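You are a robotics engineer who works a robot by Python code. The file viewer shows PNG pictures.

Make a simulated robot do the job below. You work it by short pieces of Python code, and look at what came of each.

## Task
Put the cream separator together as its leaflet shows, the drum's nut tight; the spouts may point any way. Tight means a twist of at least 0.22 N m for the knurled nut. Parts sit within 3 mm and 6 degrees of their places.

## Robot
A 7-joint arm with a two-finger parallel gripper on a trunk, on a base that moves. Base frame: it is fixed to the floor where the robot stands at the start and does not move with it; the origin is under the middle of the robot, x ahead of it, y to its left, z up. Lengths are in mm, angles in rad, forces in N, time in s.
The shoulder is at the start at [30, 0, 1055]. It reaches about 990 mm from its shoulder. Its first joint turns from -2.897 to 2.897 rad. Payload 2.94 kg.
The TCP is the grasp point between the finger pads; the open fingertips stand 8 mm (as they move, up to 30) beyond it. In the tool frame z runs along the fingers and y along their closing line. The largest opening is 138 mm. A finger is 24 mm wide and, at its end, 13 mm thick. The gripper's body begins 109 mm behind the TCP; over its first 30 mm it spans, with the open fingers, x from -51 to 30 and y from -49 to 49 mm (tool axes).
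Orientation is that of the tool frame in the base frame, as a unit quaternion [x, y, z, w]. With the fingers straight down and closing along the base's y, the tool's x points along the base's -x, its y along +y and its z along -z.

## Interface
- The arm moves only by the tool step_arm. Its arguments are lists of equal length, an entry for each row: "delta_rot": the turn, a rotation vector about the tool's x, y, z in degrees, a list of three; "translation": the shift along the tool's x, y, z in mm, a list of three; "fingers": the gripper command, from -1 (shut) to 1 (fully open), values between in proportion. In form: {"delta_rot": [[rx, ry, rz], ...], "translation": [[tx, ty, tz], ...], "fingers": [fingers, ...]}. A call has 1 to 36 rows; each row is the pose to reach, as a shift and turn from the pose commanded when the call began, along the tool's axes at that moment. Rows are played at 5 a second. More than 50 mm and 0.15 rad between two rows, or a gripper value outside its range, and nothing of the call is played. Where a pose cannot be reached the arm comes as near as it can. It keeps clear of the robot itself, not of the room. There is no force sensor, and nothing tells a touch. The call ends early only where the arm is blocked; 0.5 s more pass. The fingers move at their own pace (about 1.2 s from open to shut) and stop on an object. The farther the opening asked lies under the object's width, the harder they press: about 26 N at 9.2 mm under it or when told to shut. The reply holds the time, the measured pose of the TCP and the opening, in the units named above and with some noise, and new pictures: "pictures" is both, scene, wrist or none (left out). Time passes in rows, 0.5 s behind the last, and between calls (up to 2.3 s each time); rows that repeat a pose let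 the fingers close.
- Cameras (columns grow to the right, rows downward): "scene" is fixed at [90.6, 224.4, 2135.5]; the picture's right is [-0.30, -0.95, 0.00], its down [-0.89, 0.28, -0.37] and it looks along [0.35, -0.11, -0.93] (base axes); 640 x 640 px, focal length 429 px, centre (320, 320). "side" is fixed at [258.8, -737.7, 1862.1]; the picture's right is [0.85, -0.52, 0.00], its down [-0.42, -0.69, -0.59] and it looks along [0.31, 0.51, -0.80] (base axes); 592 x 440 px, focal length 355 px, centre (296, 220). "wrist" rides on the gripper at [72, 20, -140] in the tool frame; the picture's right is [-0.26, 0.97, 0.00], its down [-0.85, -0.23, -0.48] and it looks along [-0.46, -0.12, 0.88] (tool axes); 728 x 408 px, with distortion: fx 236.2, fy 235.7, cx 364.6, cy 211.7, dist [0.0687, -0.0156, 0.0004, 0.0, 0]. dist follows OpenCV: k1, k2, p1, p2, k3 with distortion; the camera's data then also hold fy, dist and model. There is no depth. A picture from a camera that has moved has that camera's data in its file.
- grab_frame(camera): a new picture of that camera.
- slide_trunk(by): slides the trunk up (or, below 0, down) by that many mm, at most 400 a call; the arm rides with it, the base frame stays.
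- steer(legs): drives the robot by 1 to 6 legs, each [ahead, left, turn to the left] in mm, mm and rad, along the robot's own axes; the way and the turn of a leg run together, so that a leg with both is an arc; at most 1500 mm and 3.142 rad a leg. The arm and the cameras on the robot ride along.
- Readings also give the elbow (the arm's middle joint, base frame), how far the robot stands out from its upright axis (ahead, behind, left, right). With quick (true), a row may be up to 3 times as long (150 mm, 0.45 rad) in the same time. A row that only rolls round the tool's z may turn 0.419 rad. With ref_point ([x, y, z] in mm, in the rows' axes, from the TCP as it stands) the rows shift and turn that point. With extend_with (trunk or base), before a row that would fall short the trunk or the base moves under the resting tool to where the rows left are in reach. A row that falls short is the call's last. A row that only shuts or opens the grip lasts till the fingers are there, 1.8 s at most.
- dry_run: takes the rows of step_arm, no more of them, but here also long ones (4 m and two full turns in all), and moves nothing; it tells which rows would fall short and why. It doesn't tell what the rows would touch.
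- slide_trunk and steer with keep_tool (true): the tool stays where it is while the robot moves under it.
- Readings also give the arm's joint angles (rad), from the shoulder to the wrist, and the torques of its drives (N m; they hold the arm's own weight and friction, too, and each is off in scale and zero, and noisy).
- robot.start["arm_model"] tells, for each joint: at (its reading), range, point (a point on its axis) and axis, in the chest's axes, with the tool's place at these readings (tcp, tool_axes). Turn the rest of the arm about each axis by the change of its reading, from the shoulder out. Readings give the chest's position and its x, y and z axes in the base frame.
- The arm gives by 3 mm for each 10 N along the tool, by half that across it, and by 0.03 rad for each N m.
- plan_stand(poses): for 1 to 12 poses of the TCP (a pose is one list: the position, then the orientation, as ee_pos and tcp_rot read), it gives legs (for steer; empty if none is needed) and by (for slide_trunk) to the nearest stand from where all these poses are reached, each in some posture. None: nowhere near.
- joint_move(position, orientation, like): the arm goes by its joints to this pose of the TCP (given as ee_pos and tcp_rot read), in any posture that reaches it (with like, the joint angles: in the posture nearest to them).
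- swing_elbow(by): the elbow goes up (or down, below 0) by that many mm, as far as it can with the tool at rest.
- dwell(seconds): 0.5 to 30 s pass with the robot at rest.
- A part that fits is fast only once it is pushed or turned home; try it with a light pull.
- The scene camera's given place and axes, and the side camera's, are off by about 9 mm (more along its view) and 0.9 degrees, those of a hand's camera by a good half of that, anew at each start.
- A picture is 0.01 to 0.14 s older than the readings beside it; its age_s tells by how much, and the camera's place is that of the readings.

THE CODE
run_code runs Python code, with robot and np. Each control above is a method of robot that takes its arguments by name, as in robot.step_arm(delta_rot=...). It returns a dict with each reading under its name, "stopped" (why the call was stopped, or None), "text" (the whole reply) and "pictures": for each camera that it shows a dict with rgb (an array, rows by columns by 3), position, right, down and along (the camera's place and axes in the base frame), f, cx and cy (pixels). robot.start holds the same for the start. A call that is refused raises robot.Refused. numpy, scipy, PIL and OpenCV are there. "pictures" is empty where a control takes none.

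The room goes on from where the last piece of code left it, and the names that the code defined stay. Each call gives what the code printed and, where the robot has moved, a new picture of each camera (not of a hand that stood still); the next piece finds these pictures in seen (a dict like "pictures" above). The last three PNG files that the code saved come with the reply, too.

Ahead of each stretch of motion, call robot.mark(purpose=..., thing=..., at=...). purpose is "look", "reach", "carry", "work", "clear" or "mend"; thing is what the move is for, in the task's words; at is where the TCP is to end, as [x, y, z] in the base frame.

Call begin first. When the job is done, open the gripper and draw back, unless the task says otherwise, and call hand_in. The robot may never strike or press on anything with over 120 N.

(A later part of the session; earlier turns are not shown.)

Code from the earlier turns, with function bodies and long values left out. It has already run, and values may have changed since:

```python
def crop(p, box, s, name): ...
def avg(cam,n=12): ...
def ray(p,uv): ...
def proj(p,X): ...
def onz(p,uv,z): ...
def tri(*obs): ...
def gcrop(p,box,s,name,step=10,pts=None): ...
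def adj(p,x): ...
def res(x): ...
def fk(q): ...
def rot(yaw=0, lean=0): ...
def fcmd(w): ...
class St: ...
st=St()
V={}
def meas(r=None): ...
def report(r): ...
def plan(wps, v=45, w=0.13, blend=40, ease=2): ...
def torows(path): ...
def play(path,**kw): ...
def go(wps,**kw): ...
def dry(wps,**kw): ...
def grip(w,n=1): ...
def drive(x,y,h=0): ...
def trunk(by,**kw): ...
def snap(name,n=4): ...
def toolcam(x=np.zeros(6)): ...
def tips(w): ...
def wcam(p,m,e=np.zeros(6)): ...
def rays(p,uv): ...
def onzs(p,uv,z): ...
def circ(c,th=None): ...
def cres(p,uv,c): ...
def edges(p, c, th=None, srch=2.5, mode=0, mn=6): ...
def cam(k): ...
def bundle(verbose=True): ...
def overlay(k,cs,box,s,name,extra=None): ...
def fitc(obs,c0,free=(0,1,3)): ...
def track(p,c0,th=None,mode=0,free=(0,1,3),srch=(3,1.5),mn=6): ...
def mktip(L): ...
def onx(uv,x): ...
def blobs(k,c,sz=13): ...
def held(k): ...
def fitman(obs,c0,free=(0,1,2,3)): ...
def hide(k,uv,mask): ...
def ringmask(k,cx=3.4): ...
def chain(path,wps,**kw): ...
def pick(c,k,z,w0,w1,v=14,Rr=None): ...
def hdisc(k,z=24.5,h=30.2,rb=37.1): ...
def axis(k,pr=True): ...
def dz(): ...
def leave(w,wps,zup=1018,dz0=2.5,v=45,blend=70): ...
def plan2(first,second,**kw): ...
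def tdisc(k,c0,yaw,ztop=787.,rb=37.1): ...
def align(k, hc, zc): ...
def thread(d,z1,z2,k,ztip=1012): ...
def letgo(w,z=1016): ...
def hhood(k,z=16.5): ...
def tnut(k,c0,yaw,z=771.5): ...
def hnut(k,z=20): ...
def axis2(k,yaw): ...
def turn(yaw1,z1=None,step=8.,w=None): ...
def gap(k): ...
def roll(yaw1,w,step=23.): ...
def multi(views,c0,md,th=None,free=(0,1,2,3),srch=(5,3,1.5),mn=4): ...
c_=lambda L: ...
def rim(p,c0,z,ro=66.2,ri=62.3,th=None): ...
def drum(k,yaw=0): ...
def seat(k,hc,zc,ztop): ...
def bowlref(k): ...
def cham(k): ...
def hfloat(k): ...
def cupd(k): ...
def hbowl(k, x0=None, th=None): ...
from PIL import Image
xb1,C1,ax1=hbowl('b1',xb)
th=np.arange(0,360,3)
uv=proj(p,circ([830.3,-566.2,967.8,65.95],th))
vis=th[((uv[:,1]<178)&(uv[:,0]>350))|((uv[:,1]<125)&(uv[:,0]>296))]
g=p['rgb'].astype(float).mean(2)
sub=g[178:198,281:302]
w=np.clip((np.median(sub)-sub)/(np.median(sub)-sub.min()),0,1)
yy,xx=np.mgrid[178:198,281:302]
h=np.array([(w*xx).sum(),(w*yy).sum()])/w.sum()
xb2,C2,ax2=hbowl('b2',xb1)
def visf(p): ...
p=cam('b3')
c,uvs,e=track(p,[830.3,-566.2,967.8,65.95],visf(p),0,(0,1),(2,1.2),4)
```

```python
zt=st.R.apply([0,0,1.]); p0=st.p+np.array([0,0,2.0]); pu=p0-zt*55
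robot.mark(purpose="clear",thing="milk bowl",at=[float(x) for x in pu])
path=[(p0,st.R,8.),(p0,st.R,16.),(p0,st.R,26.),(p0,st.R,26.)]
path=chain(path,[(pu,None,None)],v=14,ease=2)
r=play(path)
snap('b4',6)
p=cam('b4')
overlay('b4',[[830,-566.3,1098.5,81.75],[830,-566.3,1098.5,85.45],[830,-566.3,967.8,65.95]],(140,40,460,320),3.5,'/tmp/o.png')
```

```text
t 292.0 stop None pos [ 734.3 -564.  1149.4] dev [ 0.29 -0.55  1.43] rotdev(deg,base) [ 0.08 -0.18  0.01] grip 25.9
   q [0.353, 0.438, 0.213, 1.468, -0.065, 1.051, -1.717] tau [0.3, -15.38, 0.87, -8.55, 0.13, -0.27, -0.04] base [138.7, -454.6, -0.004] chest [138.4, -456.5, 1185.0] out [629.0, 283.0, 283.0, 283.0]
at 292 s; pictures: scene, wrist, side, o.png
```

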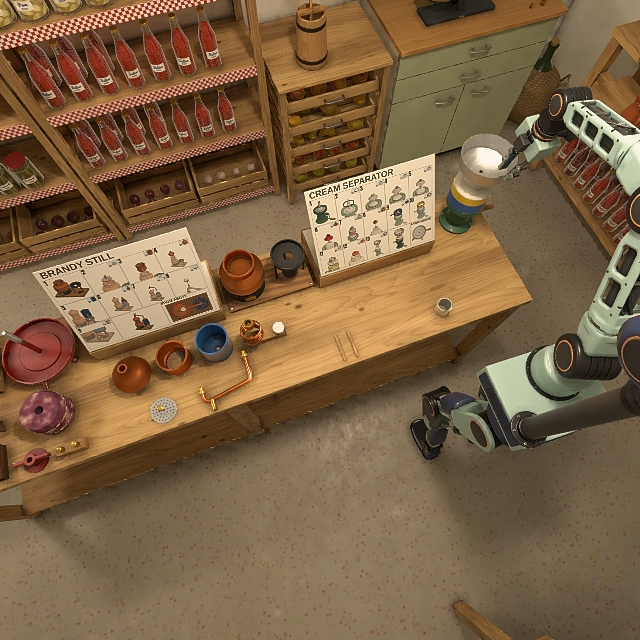

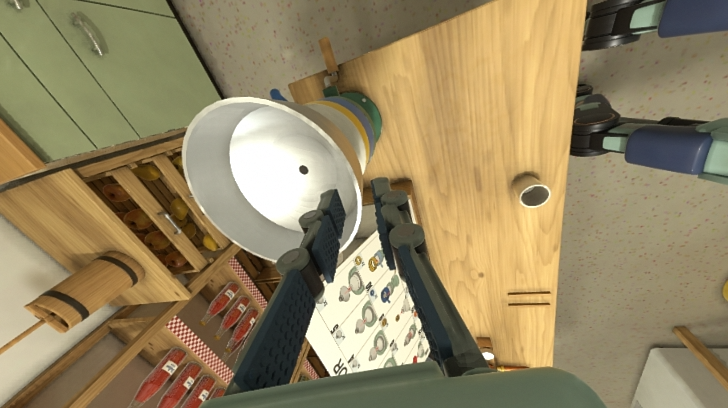

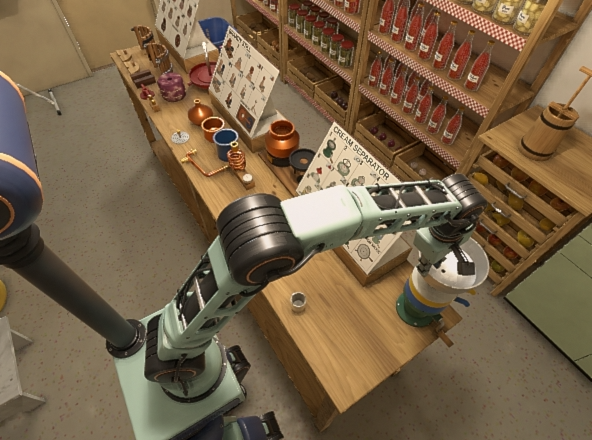

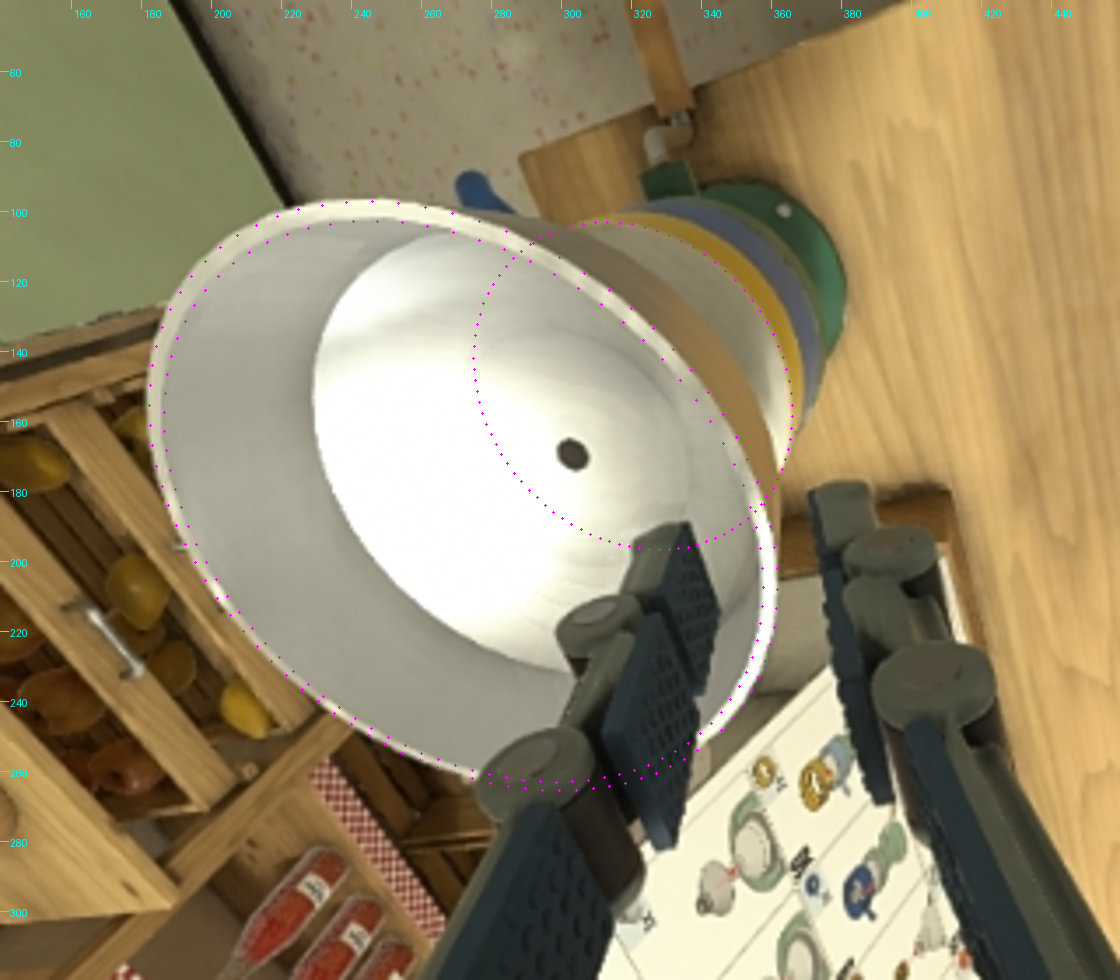

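```python
p=cam('b4'); Ri=np.linalg.inv(p['RT'])
x0=np.r_[Ri@(np.array([830,-566.3,1098.5])-p['T']),np.radians(-11.1),0]
xb4,C4,ax4=hbowl('b4',x0)
c,uvs,e=track(p,[830.3,-566.2,967.8,65.95],visf(p),0,(0,1),(2,1.2),4); print(c,len(uvs),e)
ok=np.linalg.norm((C4+ax4*85.8)[:2]-c[:2])<2.5 and np.degrees(np.linalg.norm(ax4[:2]))<2.5 and abs(C4[2]-1098.5)<3
print(ok)
if ok:
    robot.mark(purpose="clear",thing="milk bowl",at=[560,-550,1170])
    wps=[((690,-560,1170),None,70.),((560,-550,1170),None,138.)]
    r=go(wps,v=32,ease=2)
    snap('end',6)
    a=avg('scene',6); gcrop(a,(420,110,540,260),6,'/tmp/a.png',0)
    b=avg('side',6); gcrop(b,(380,210,510,360),6,'/tmp/b.png',0)
    gcrop(V['end'],(60,40,400,300),3,'/tmp/c.png',0)
```

```text
b4 tool [  3.01 -83.34  68.42] [-11.03  -0.01] res 0.11 74 31 | base: rim centre [ 830.24 -566.96 1098.61] axis(down) [ 0.05 -0.07] foot [ 830.32 -567.06 1012.81]
[ 830.03 -566.74  967.8    65.95] 33 0.2569165690795549
True
t 294.1 stop None pos [ 559.9 -551.9 1169.6] dev [-0.1 -1.9 -0.4] rotdev(deg,base) [-0.16 -0.26 -0.02] grip 137.9
   q [0.461, -0.052, 0.192, 2.032, 0.07, 0.97, -1.878] tau [0.23, -7.78, -0.25, -8.54, 0.04, -0.28, 0.04] base [138.7, -454.6, -0.004] chest [138.5, -456.5, 1185.0] out [505.0, 283.0, 283.0, 283.0]
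at 294 s; pictures: scene, wrist, side, a.png, b.png, c.png
```

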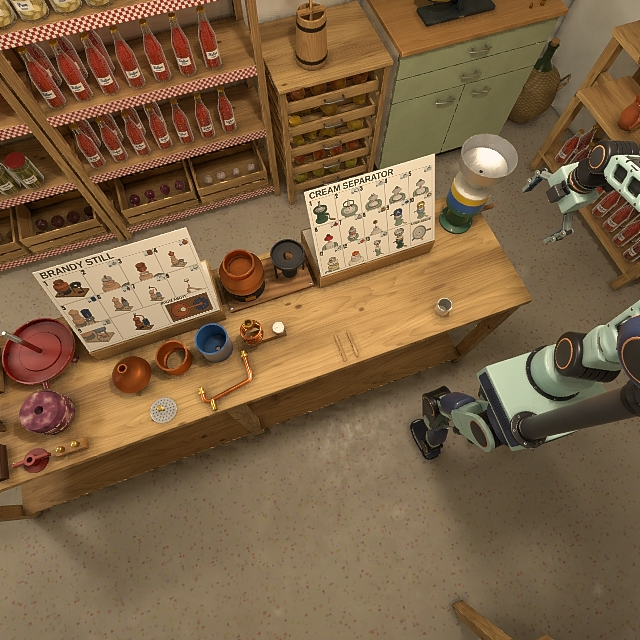

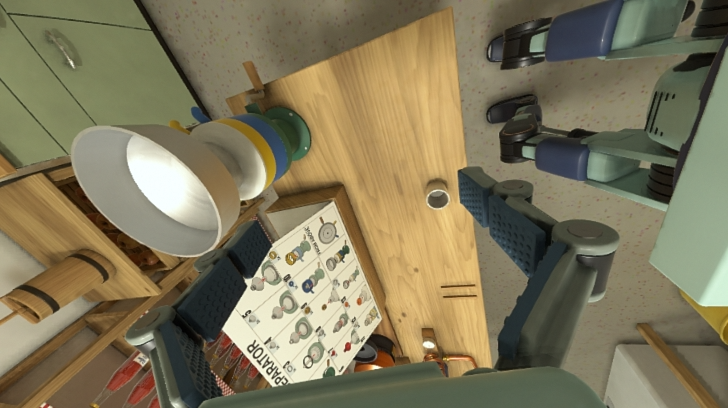

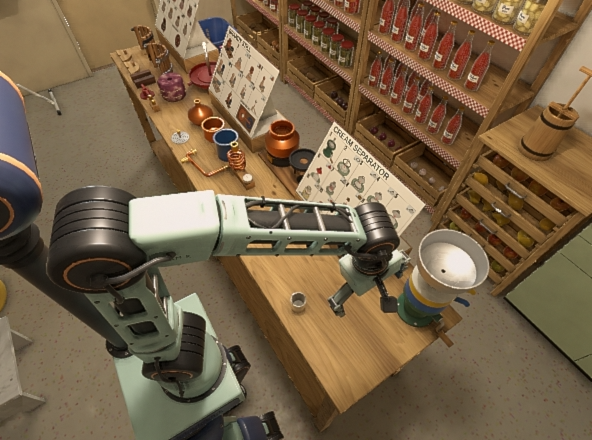

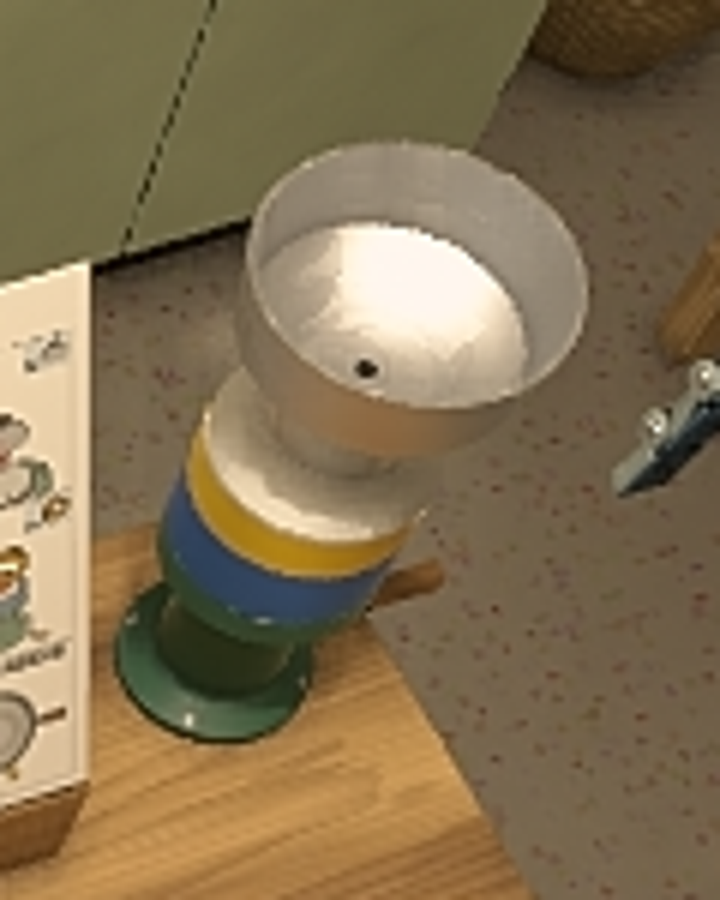

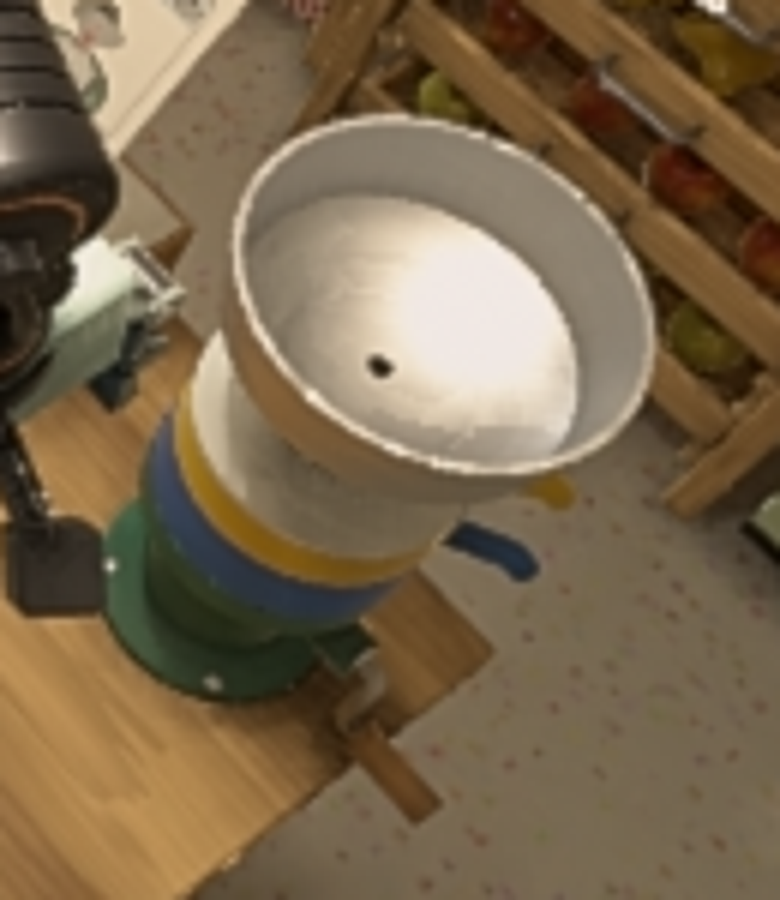

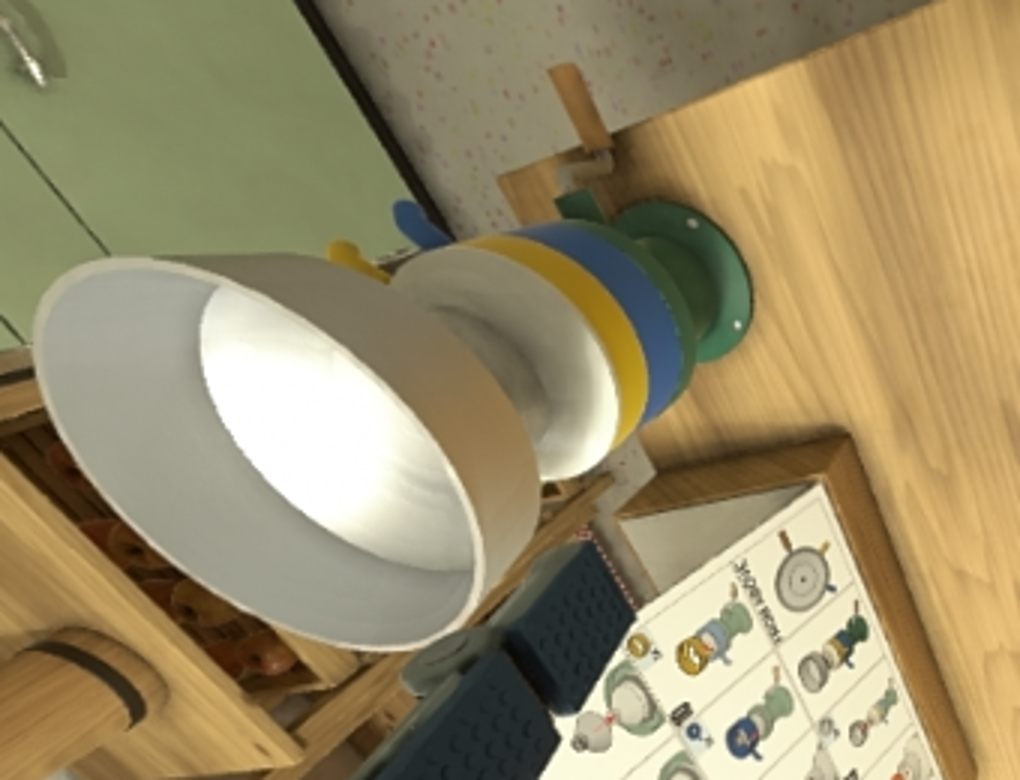

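```python
s0=robot.start['pictures']['scene']['rgb']; s1=avg('scene',4)['rgb']
box=(0,110,560,520)
im=Image.new('RGB',(1120,1640))
im.paste(Image.fromarray(s0).crop(box).resize((1120,820),Image.BICUBIC),(0,0)); im.paste(Image.fromarray(s1).crop(box).resize((1120,820),Image.BICUBIC),(0,820)); im.save('/tmp/cmp.png')
```

```text
at 294 s; pictures: cmp.png
```

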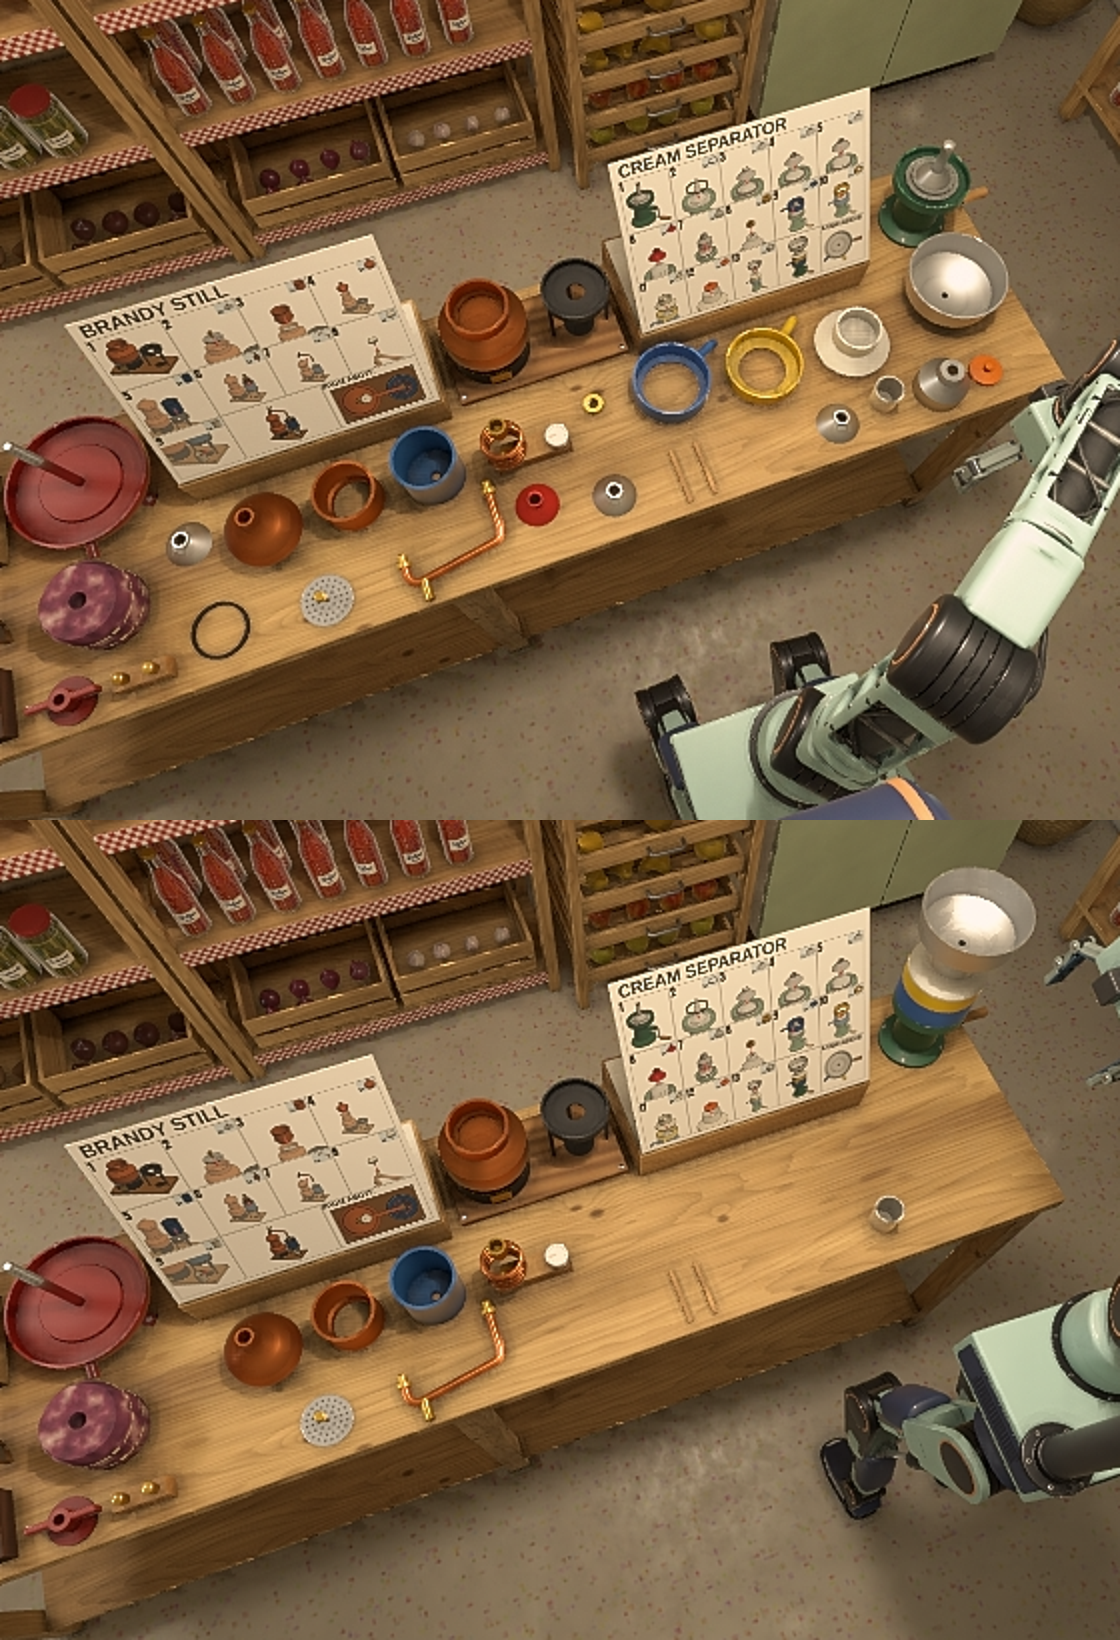

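Request:
hand_in()

```text
Handed in.
```

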